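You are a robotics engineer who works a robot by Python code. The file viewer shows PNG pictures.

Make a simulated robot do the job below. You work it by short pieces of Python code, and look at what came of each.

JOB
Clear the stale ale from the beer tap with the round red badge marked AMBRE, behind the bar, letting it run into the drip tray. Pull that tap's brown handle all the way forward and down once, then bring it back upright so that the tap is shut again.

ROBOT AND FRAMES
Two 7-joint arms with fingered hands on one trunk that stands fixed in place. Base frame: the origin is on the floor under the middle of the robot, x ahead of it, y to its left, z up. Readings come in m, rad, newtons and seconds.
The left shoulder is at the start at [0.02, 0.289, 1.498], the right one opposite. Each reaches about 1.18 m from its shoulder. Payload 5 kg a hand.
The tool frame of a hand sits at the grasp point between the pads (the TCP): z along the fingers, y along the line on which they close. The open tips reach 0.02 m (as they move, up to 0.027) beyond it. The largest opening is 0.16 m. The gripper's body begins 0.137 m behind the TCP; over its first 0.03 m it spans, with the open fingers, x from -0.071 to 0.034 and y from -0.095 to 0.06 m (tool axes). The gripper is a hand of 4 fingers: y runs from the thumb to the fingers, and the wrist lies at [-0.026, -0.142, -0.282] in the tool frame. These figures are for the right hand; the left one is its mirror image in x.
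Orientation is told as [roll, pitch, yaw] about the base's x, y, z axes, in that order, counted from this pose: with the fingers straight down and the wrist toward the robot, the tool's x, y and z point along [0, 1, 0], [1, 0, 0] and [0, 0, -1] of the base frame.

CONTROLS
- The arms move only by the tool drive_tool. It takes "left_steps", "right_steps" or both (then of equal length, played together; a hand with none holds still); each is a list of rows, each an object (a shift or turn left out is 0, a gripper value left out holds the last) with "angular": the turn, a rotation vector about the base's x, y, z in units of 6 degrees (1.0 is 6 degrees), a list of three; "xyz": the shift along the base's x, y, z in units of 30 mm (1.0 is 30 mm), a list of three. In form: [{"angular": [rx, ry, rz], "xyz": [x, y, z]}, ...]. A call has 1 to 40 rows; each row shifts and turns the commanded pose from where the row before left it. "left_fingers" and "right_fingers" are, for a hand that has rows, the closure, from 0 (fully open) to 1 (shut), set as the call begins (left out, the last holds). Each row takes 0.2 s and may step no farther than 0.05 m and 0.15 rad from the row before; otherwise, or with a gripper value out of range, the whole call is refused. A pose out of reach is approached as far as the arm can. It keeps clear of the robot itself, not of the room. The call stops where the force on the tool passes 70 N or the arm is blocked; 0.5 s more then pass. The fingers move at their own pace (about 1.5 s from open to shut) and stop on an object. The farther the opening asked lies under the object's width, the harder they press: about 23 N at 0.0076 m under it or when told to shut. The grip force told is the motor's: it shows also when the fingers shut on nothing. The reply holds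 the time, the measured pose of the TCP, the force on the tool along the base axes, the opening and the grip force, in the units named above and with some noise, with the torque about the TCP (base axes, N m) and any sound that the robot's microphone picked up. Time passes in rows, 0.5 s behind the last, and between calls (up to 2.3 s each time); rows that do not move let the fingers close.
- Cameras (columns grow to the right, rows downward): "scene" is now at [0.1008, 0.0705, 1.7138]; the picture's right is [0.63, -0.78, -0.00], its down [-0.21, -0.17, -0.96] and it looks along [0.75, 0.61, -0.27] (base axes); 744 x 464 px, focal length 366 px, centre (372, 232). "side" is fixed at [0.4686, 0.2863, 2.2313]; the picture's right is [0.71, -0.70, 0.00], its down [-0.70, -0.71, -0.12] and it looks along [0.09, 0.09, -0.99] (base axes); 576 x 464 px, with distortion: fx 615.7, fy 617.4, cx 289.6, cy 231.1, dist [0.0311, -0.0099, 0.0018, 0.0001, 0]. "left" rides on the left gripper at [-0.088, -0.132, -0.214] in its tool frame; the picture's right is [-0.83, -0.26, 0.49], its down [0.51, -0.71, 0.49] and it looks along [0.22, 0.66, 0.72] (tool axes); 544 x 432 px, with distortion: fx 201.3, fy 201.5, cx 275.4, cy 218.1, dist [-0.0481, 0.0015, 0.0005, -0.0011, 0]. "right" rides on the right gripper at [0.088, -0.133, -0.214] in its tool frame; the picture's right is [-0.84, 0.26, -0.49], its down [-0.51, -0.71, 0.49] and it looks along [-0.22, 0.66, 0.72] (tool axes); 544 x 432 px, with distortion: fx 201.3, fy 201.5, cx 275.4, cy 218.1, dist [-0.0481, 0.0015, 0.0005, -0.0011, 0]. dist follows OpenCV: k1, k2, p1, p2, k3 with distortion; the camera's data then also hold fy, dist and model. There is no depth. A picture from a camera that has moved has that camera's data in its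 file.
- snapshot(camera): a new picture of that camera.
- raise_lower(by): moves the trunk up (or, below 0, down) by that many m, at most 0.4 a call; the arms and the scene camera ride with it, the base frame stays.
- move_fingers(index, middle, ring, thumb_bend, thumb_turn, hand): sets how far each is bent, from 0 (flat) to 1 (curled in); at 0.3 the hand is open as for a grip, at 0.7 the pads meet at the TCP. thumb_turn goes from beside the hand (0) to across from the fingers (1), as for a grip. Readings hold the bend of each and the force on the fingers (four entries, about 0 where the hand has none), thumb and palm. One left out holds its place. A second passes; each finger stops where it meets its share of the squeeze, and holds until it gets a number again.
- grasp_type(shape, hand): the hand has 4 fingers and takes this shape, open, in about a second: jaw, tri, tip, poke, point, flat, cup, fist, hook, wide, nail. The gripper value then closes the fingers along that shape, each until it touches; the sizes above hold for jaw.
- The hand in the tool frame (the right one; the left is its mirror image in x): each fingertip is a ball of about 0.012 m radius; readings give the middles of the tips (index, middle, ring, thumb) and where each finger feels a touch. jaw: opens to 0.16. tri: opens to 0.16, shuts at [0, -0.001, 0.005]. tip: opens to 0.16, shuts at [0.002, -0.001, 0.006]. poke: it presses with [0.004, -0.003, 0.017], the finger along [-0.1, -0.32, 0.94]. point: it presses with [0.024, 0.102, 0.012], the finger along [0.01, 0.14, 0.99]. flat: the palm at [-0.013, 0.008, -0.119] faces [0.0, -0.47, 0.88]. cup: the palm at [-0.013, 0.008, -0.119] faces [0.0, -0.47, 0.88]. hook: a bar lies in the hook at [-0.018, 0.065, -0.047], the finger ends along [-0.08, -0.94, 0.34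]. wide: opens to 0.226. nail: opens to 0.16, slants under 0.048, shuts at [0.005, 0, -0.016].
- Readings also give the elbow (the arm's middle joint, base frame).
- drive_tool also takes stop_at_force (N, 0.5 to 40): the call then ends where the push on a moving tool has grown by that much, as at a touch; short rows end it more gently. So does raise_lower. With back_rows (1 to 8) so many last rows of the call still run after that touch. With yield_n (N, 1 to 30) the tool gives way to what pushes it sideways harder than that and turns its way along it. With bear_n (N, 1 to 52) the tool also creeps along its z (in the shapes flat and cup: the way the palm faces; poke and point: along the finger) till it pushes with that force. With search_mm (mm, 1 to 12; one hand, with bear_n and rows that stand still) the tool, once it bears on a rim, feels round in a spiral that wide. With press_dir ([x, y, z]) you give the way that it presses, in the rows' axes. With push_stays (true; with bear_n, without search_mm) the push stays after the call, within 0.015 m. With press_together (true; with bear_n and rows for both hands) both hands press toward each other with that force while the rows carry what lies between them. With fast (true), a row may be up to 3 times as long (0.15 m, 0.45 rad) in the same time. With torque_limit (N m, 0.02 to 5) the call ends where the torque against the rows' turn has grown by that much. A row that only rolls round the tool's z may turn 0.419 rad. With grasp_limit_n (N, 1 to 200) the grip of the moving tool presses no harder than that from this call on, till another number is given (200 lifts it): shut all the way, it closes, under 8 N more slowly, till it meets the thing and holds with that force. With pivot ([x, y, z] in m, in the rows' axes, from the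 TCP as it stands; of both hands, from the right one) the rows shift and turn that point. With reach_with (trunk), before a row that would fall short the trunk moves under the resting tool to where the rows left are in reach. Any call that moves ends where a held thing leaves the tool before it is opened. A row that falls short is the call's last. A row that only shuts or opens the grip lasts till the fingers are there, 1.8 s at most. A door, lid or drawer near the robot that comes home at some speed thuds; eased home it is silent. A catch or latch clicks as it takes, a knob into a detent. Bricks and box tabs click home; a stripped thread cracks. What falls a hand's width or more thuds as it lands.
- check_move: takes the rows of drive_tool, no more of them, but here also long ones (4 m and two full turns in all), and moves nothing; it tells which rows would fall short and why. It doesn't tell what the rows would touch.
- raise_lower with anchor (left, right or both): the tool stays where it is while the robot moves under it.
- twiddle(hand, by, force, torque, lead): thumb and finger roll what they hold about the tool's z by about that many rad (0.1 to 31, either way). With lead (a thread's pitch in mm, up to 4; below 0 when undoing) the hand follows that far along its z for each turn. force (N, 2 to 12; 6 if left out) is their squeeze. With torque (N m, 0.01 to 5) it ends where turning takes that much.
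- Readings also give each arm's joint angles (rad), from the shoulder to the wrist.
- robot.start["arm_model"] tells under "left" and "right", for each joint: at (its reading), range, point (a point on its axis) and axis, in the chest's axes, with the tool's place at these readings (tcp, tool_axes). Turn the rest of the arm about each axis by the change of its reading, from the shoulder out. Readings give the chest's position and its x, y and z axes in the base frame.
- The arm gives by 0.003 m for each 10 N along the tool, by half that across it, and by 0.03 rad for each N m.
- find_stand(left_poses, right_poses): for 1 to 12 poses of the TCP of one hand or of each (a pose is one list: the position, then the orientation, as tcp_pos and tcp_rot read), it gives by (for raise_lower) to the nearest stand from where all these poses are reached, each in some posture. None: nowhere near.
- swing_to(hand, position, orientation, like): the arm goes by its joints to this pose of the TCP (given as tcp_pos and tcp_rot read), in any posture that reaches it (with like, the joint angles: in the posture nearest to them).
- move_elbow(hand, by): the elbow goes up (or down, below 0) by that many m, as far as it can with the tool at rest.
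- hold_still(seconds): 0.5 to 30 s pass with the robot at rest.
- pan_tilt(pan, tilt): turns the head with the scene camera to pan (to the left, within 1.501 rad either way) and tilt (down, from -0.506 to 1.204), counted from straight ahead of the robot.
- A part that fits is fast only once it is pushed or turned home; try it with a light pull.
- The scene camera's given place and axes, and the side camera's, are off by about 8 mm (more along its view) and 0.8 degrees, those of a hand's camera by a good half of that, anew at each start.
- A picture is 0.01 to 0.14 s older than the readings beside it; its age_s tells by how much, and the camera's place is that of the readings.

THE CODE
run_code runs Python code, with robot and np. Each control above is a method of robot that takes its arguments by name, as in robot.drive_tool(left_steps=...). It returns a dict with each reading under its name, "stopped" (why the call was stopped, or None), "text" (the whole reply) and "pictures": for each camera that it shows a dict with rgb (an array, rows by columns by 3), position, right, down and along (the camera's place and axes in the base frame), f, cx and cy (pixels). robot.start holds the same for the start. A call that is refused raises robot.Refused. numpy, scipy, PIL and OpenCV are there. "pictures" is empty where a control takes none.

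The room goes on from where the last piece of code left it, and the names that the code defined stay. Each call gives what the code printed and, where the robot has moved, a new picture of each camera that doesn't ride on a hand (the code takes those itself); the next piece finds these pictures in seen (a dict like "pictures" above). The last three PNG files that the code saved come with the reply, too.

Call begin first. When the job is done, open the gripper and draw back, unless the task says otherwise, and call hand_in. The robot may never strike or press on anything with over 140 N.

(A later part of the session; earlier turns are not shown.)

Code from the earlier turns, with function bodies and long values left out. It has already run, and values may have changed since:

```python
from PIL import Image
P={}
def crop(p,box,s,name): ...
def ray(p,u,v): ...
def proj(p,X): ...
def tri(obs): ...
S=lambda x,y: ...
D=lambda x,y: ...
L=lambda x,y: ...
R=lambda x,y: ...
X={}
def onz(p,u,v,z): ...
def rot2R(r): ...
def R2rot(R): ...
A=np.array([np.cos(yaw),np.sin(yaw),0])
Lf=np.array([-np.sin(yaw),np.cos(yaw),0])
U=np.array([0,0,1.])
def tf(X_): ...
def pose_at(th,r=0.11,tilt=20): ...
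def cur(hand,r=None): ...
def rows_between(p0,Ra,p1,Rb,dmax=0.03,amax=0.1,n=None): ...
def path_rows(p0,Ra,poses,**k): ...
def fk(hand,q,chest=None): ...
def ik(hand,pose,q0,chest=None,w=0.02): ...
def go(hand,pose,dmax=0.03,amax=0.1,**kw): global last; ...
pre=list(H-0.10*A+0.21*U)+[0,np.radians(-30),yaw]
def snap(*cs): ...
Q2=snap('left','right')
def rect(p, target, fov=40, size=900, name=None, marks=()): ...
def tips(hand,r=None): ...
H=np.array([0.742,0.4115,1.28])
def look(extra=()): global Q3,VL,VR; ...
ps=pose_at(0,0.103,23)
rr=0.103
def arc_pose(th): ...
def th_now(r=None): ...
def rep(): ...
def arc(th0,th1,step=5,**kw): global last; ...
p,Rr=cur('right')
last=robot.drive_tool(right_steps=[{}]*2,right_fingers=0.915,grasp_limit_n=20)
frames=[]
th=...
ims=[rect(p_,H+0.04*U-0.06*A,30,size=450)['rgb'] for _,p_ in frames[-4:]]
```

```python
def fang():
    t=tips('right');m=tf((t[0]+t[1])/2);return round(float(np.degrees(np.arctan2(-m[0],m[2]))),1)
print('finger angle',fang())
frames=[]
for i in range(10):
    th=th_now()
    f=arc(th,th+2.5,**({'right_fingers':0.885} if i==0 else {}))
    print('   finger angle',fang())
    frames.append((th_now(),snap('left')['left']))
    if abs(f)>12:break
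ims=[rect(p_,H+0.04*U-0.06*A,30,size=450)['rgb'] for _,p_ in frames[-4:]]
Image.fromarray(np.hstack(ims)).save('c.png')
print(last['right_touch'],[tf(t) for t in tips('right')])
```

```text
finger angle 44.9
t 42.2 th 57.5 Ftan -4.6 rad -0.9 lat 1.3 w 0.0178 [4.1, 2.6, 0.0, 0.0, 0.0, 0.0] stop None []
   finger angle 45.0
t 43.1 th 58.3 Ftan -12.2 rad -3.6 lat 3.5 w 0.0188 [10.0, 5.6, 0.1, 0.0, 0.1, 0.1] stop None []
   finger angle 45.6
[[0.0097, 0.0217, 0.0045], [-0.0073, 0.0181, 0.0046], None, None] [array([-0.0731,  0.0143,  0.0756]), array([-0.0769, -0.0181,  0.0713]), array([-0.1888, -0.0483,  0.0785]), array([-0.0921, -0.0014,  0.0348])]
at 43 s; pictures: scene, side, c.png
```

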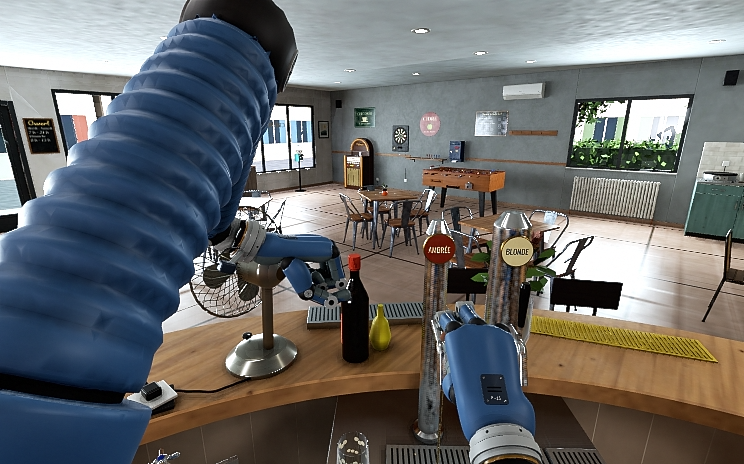

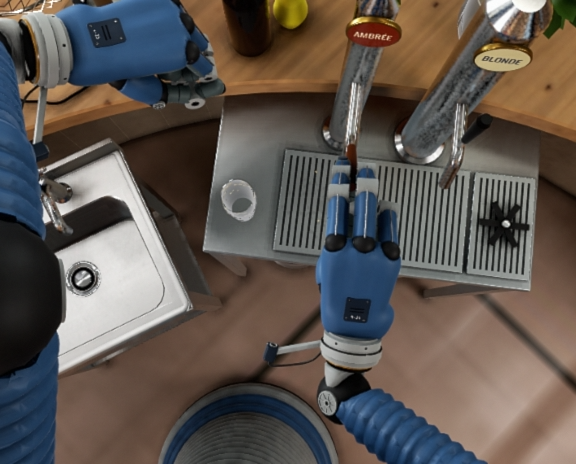

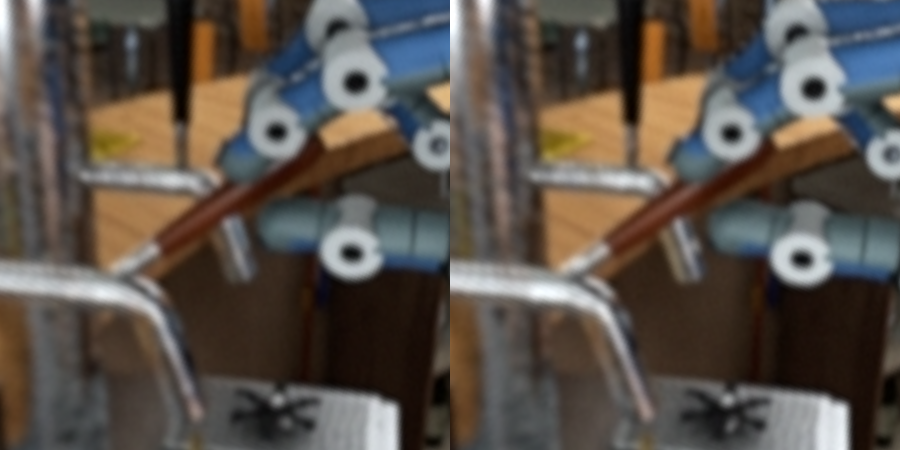

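```python
arc(th_now(),52,step=3.5,right_fingers=0.895)
arc(th_now(),8,step=4.5)
for i in range(8):
    th=th_now()
    f=arc(th,max(th-4,0) if th>1.5 else th-1.5,step=2)
    print('   thumb',tf(tips('right')[3]))
    if abs(f)>9:break
look([X['htop']])
```

```text
t 44.1 th 53.3 Ftan -6.0 rad 1.0 lat 1.1 w 0.0167 [5.1, 1.0, 0.0, 0.1, 0.0, 0.0] stop None []
t 47.1 th 8.5 Ftan 2.0 rad -1.2 lat -0.8 w 0.0159 [0.1, 0.1, 0.0, 0.0, 3.0, 0.0] stop None []
t 48.1 th 3.5 Ftan 3.5 rad -1.8 lat -0.7 w 0.0183 [0.0, 0.0, 0.0, 0.0, 2.9, 0.0] stop None []
   thumb [-0.0265  0.0014  0.0883]
t 49.1 th 0.9 Ftan 3.2 rad -1.0 lat 0.7 w 0.0153 [0.1, 0.1, 0.1, 0.0, 3.3, 0.0] stop None []
   thumb [-0.0219  0.0019  0.0911]
t 49.7 th -1.2 Ftan 3.5 rad 0.4 lat 2.5 w 0.0188 [0.1, 0.0, 0.0, 0.0, 4.3, 0.0] stop None []
   thumb [-0.02    0.0028  0.09  ]
t 50.5 th -1.8 Ftan 5.2 rad -0.5 lat 1.8 w 0.0164 [0.0, 0.0, 0.0, 0.0, 5.3, 0.1] stop None []
   thumb [-0.0215 -0.0011  0.0887]
t 51.4 th -2.6 Ftan 10.6 rad 1.0 lat 1.6 w 0.0172 [0.0, 0.0, 0.0, 0.0, 9.6, 0.1] stop None []
   thumb [-0.0202 -0.001   0.0899]
at 51 s; pictures: scene, side, a.png, b.png
```

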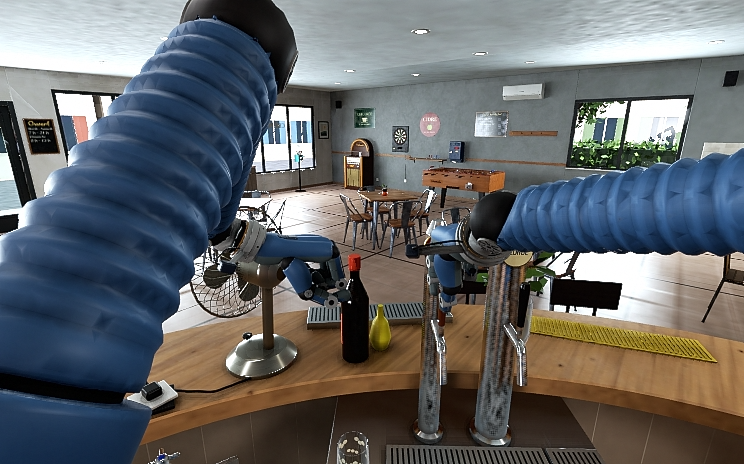

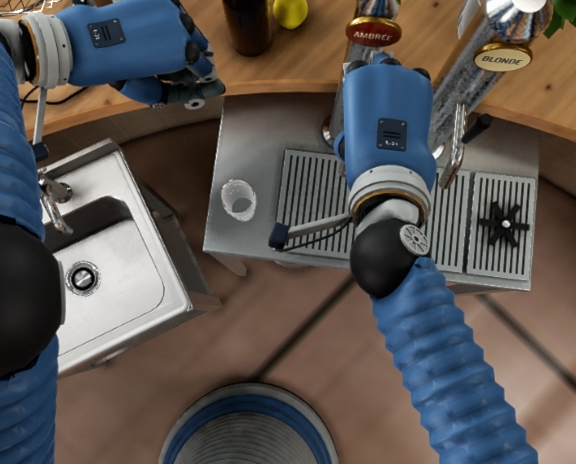

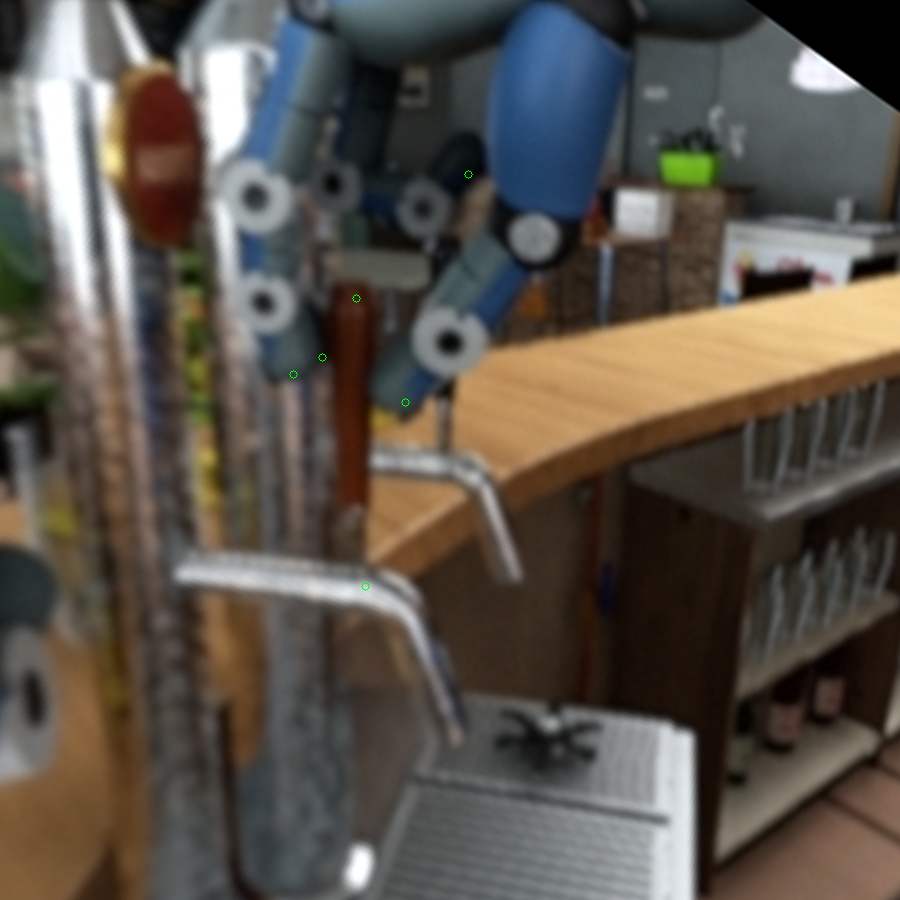

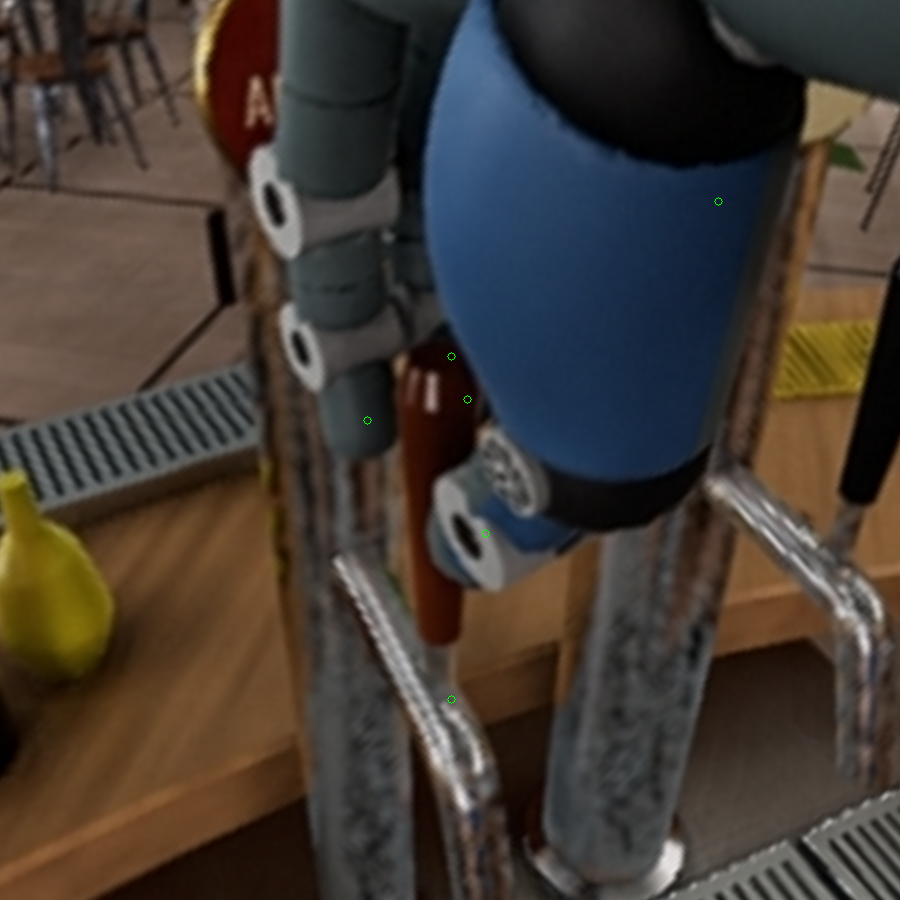

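```python
last=robot.drive_tool(right_steps=[{}]*3,right_fingers=0.78);rep()
ps=pose_at(0,0.107,28);ps[:3]=np.array(ps[:3])-0.002*A
go('right',ps,dmax=0.004,amax=0.03,right_fingers=0.7)
print([tf(t) for t in tips('right')],last['right_finger forces'])
ps=pose_at(0,0.18,28);ps[:3]=np.array(ps[:3])-0.002*A
go('right',ps,dmax=0.008,stop_at_force=4)
print([tf(t) for t in tips('right')],last['right_finger forces'])
look([X['htop']])
```

```text
t 53.4 th -2.8 Ftan 1.7 rad -0.6 lat -0.1 w 0.0359 [0.0, 0.1, 0.1, 0.0, 0.1, 0.1] stop None []
right stopped None [0.7446, 0.411, 1.3884] [ -0.2 -28.5  38.4] [0.4, -0.3, -0.1]
[array([0.0362, 0.0149, 0.1202]), array([ 0.0352, -0.0171,  0.1213]), array([-0.05  , -0.0465,  0.1799]), array([-0.0288, -0.0014,  0.0865])] [0.0, 0.0, 0.1, 0.0, 0.1, 0.0]
right stopped None [0.739, 0.4081, 1.4602] [ -0.1 -27.8  38.4] [-0.3, 0.5, 0.0]
[array([0.0301, 0.0161, 0.1916]), array([ 0.0292, -0.0159,  0.1927]), array([-0.0553, -0.0455,  0.2522]), array([-3.530e-02, -1.000e-04,  1.587e-01])] [0.0, 0.0, 0.1, 0.0, 0.0, 0.0]
at 58 s; pictures: scene, side, a.png, b.png
```

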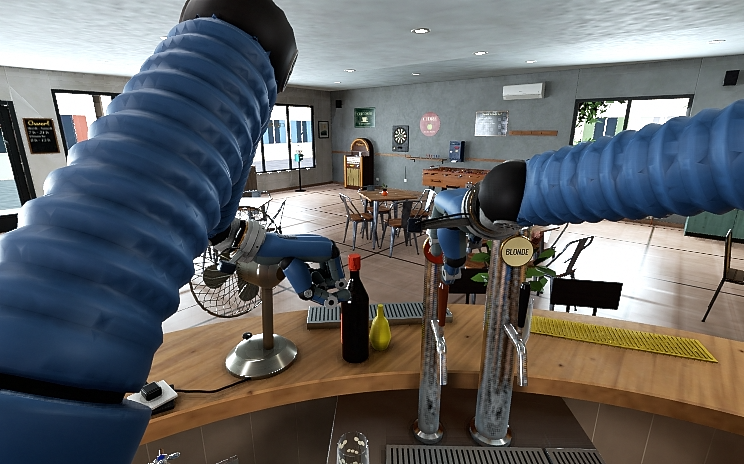

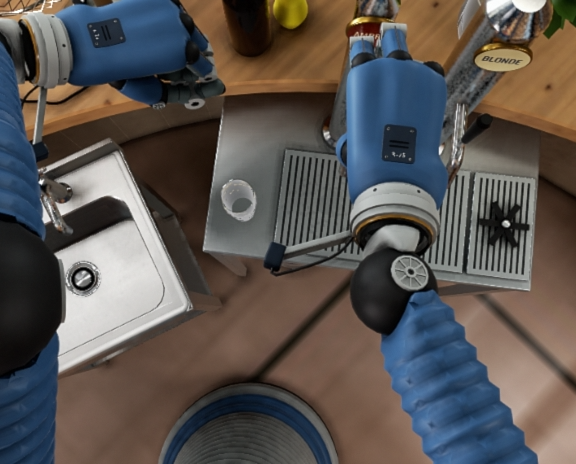

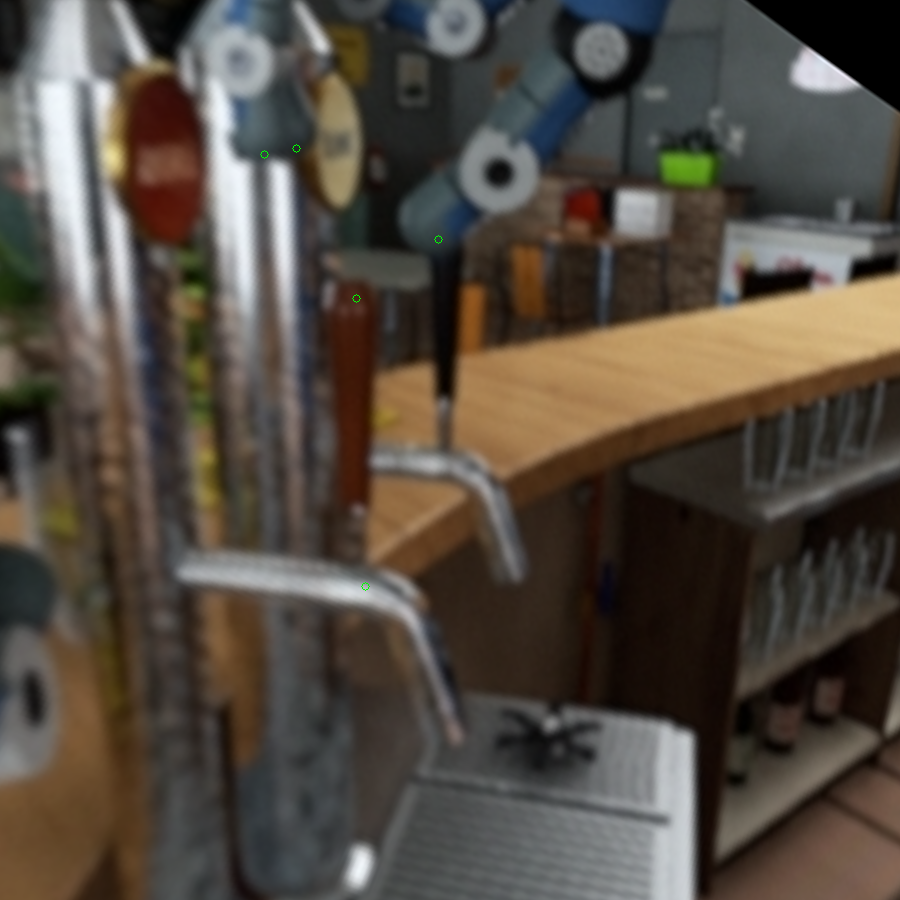

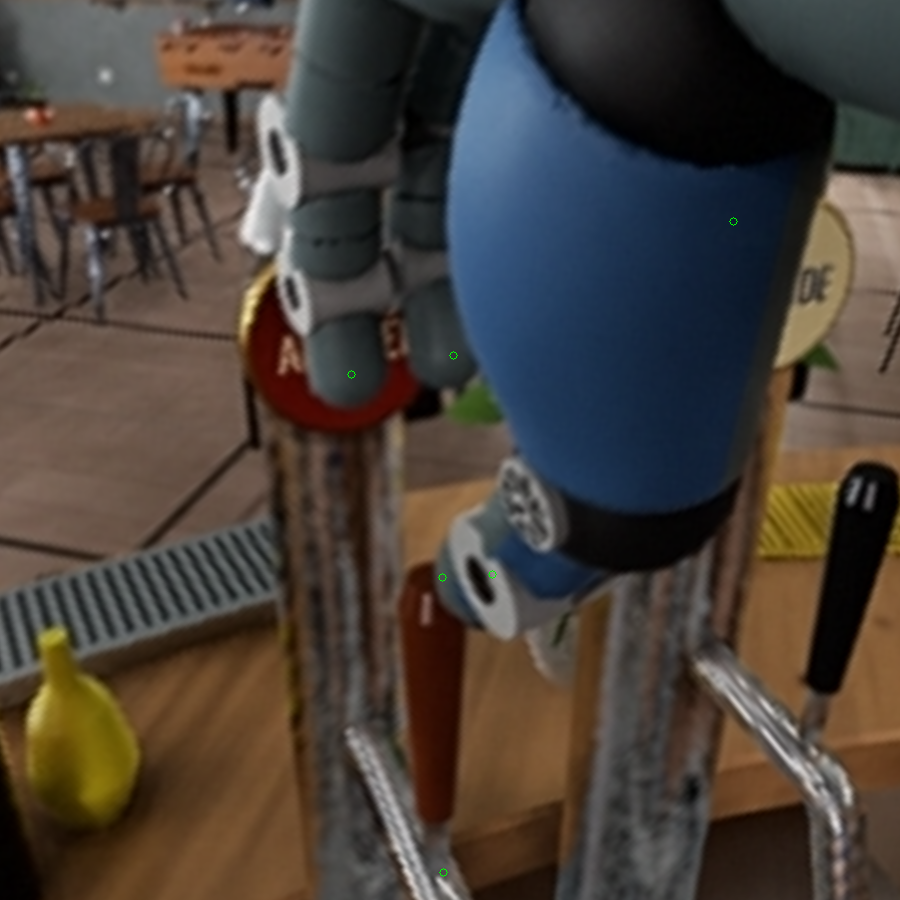

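```python
go('right',pre,dmax=0.015)
go('right',[0.58,0.10,1.585,0,np.radians(-5),np.radians(5)],dmax=0.025)
last=robot.grasp_type(shape='jaw',hand='right')
last=robot.hold_still(seconds=2)
QL=snap('left')
go('left',[0.53,0.65,1.38,0,0,np.radians(-10)],dmax=0.02,amax=0.07)
go('left',[0.46,0.66,1.476,0,0,0],dmax=0.02)
last=robot.grasp_type(shape='jaw',hand='left')
last=robot.hold_still(seconds=1)
print(last['left_grip_width'],last['right_grip_width'])
E=snap('scene','side')
a=rect(Q2['left'],H-0.03*A,50,size=600)['rgb'];b=rect(QL['left'],H-0.03*A,50,size=600)['rgb']
Image.fromarray(np.hstack([a,b])).save('a.png')
c=np.hstack([P['side']['rgb'][0:300,190:560],E['side']['rgb'][0:300,190:560]])
Image.fromarray(c).resize((c.shape[1]*2,c.shape[0]*2),Image.LANCZOS).save('b.png')
```

```text
right stopped None [0.6646, 0.3504, 1.4855] [  0.1 -30.3  38.8] [-0.1, -0.3, -1.2]
right stopped None [0.5792, 0.0996, 1.5828] [ 0.4 -4.9  5.2] [1.3, 0.4, -0.1]
left stopped None [0.5308, 0.6505, 1.3806] [ -0.1  -0.2 -10.1] [1.3, 0.0, -0.2]
left stopped None [0.458, 0.66, 1.4775] [0.2 0.3 0. ] [-0.2, -0.4, -0.3]
0.1506 0.1593
at 73 s; pictures: scene, side, a.png, b.png
```

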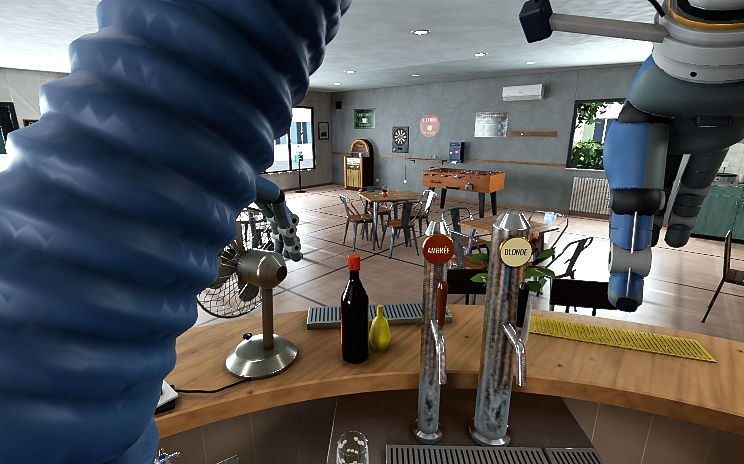

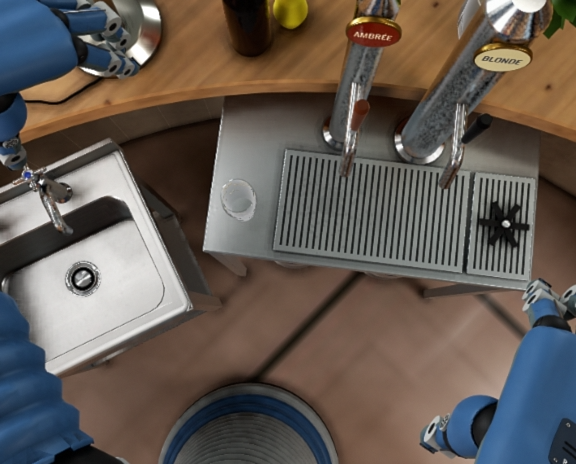

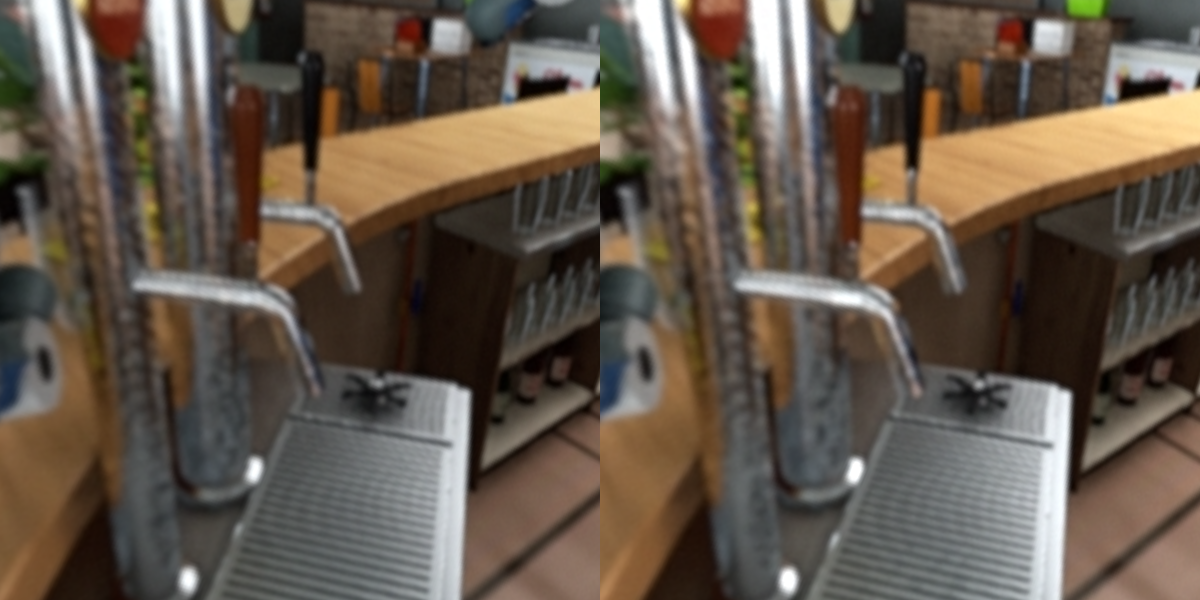

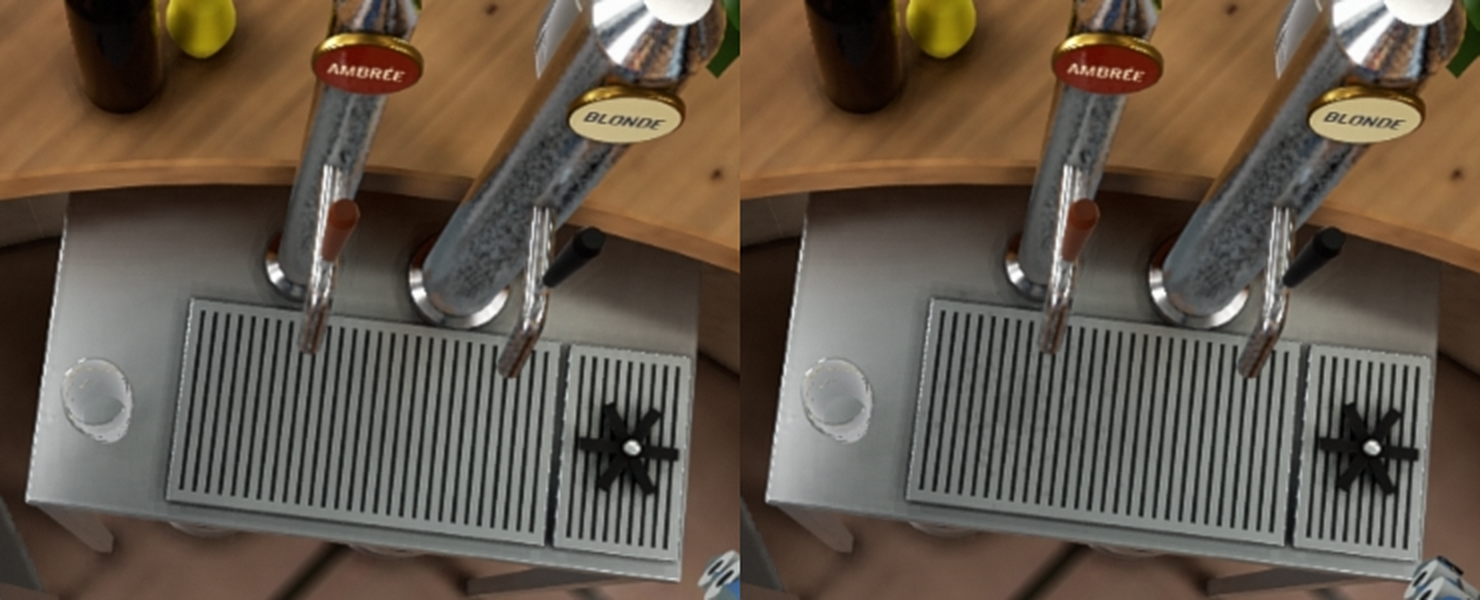

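Request:
hand_in()

```text
Handed in.
```

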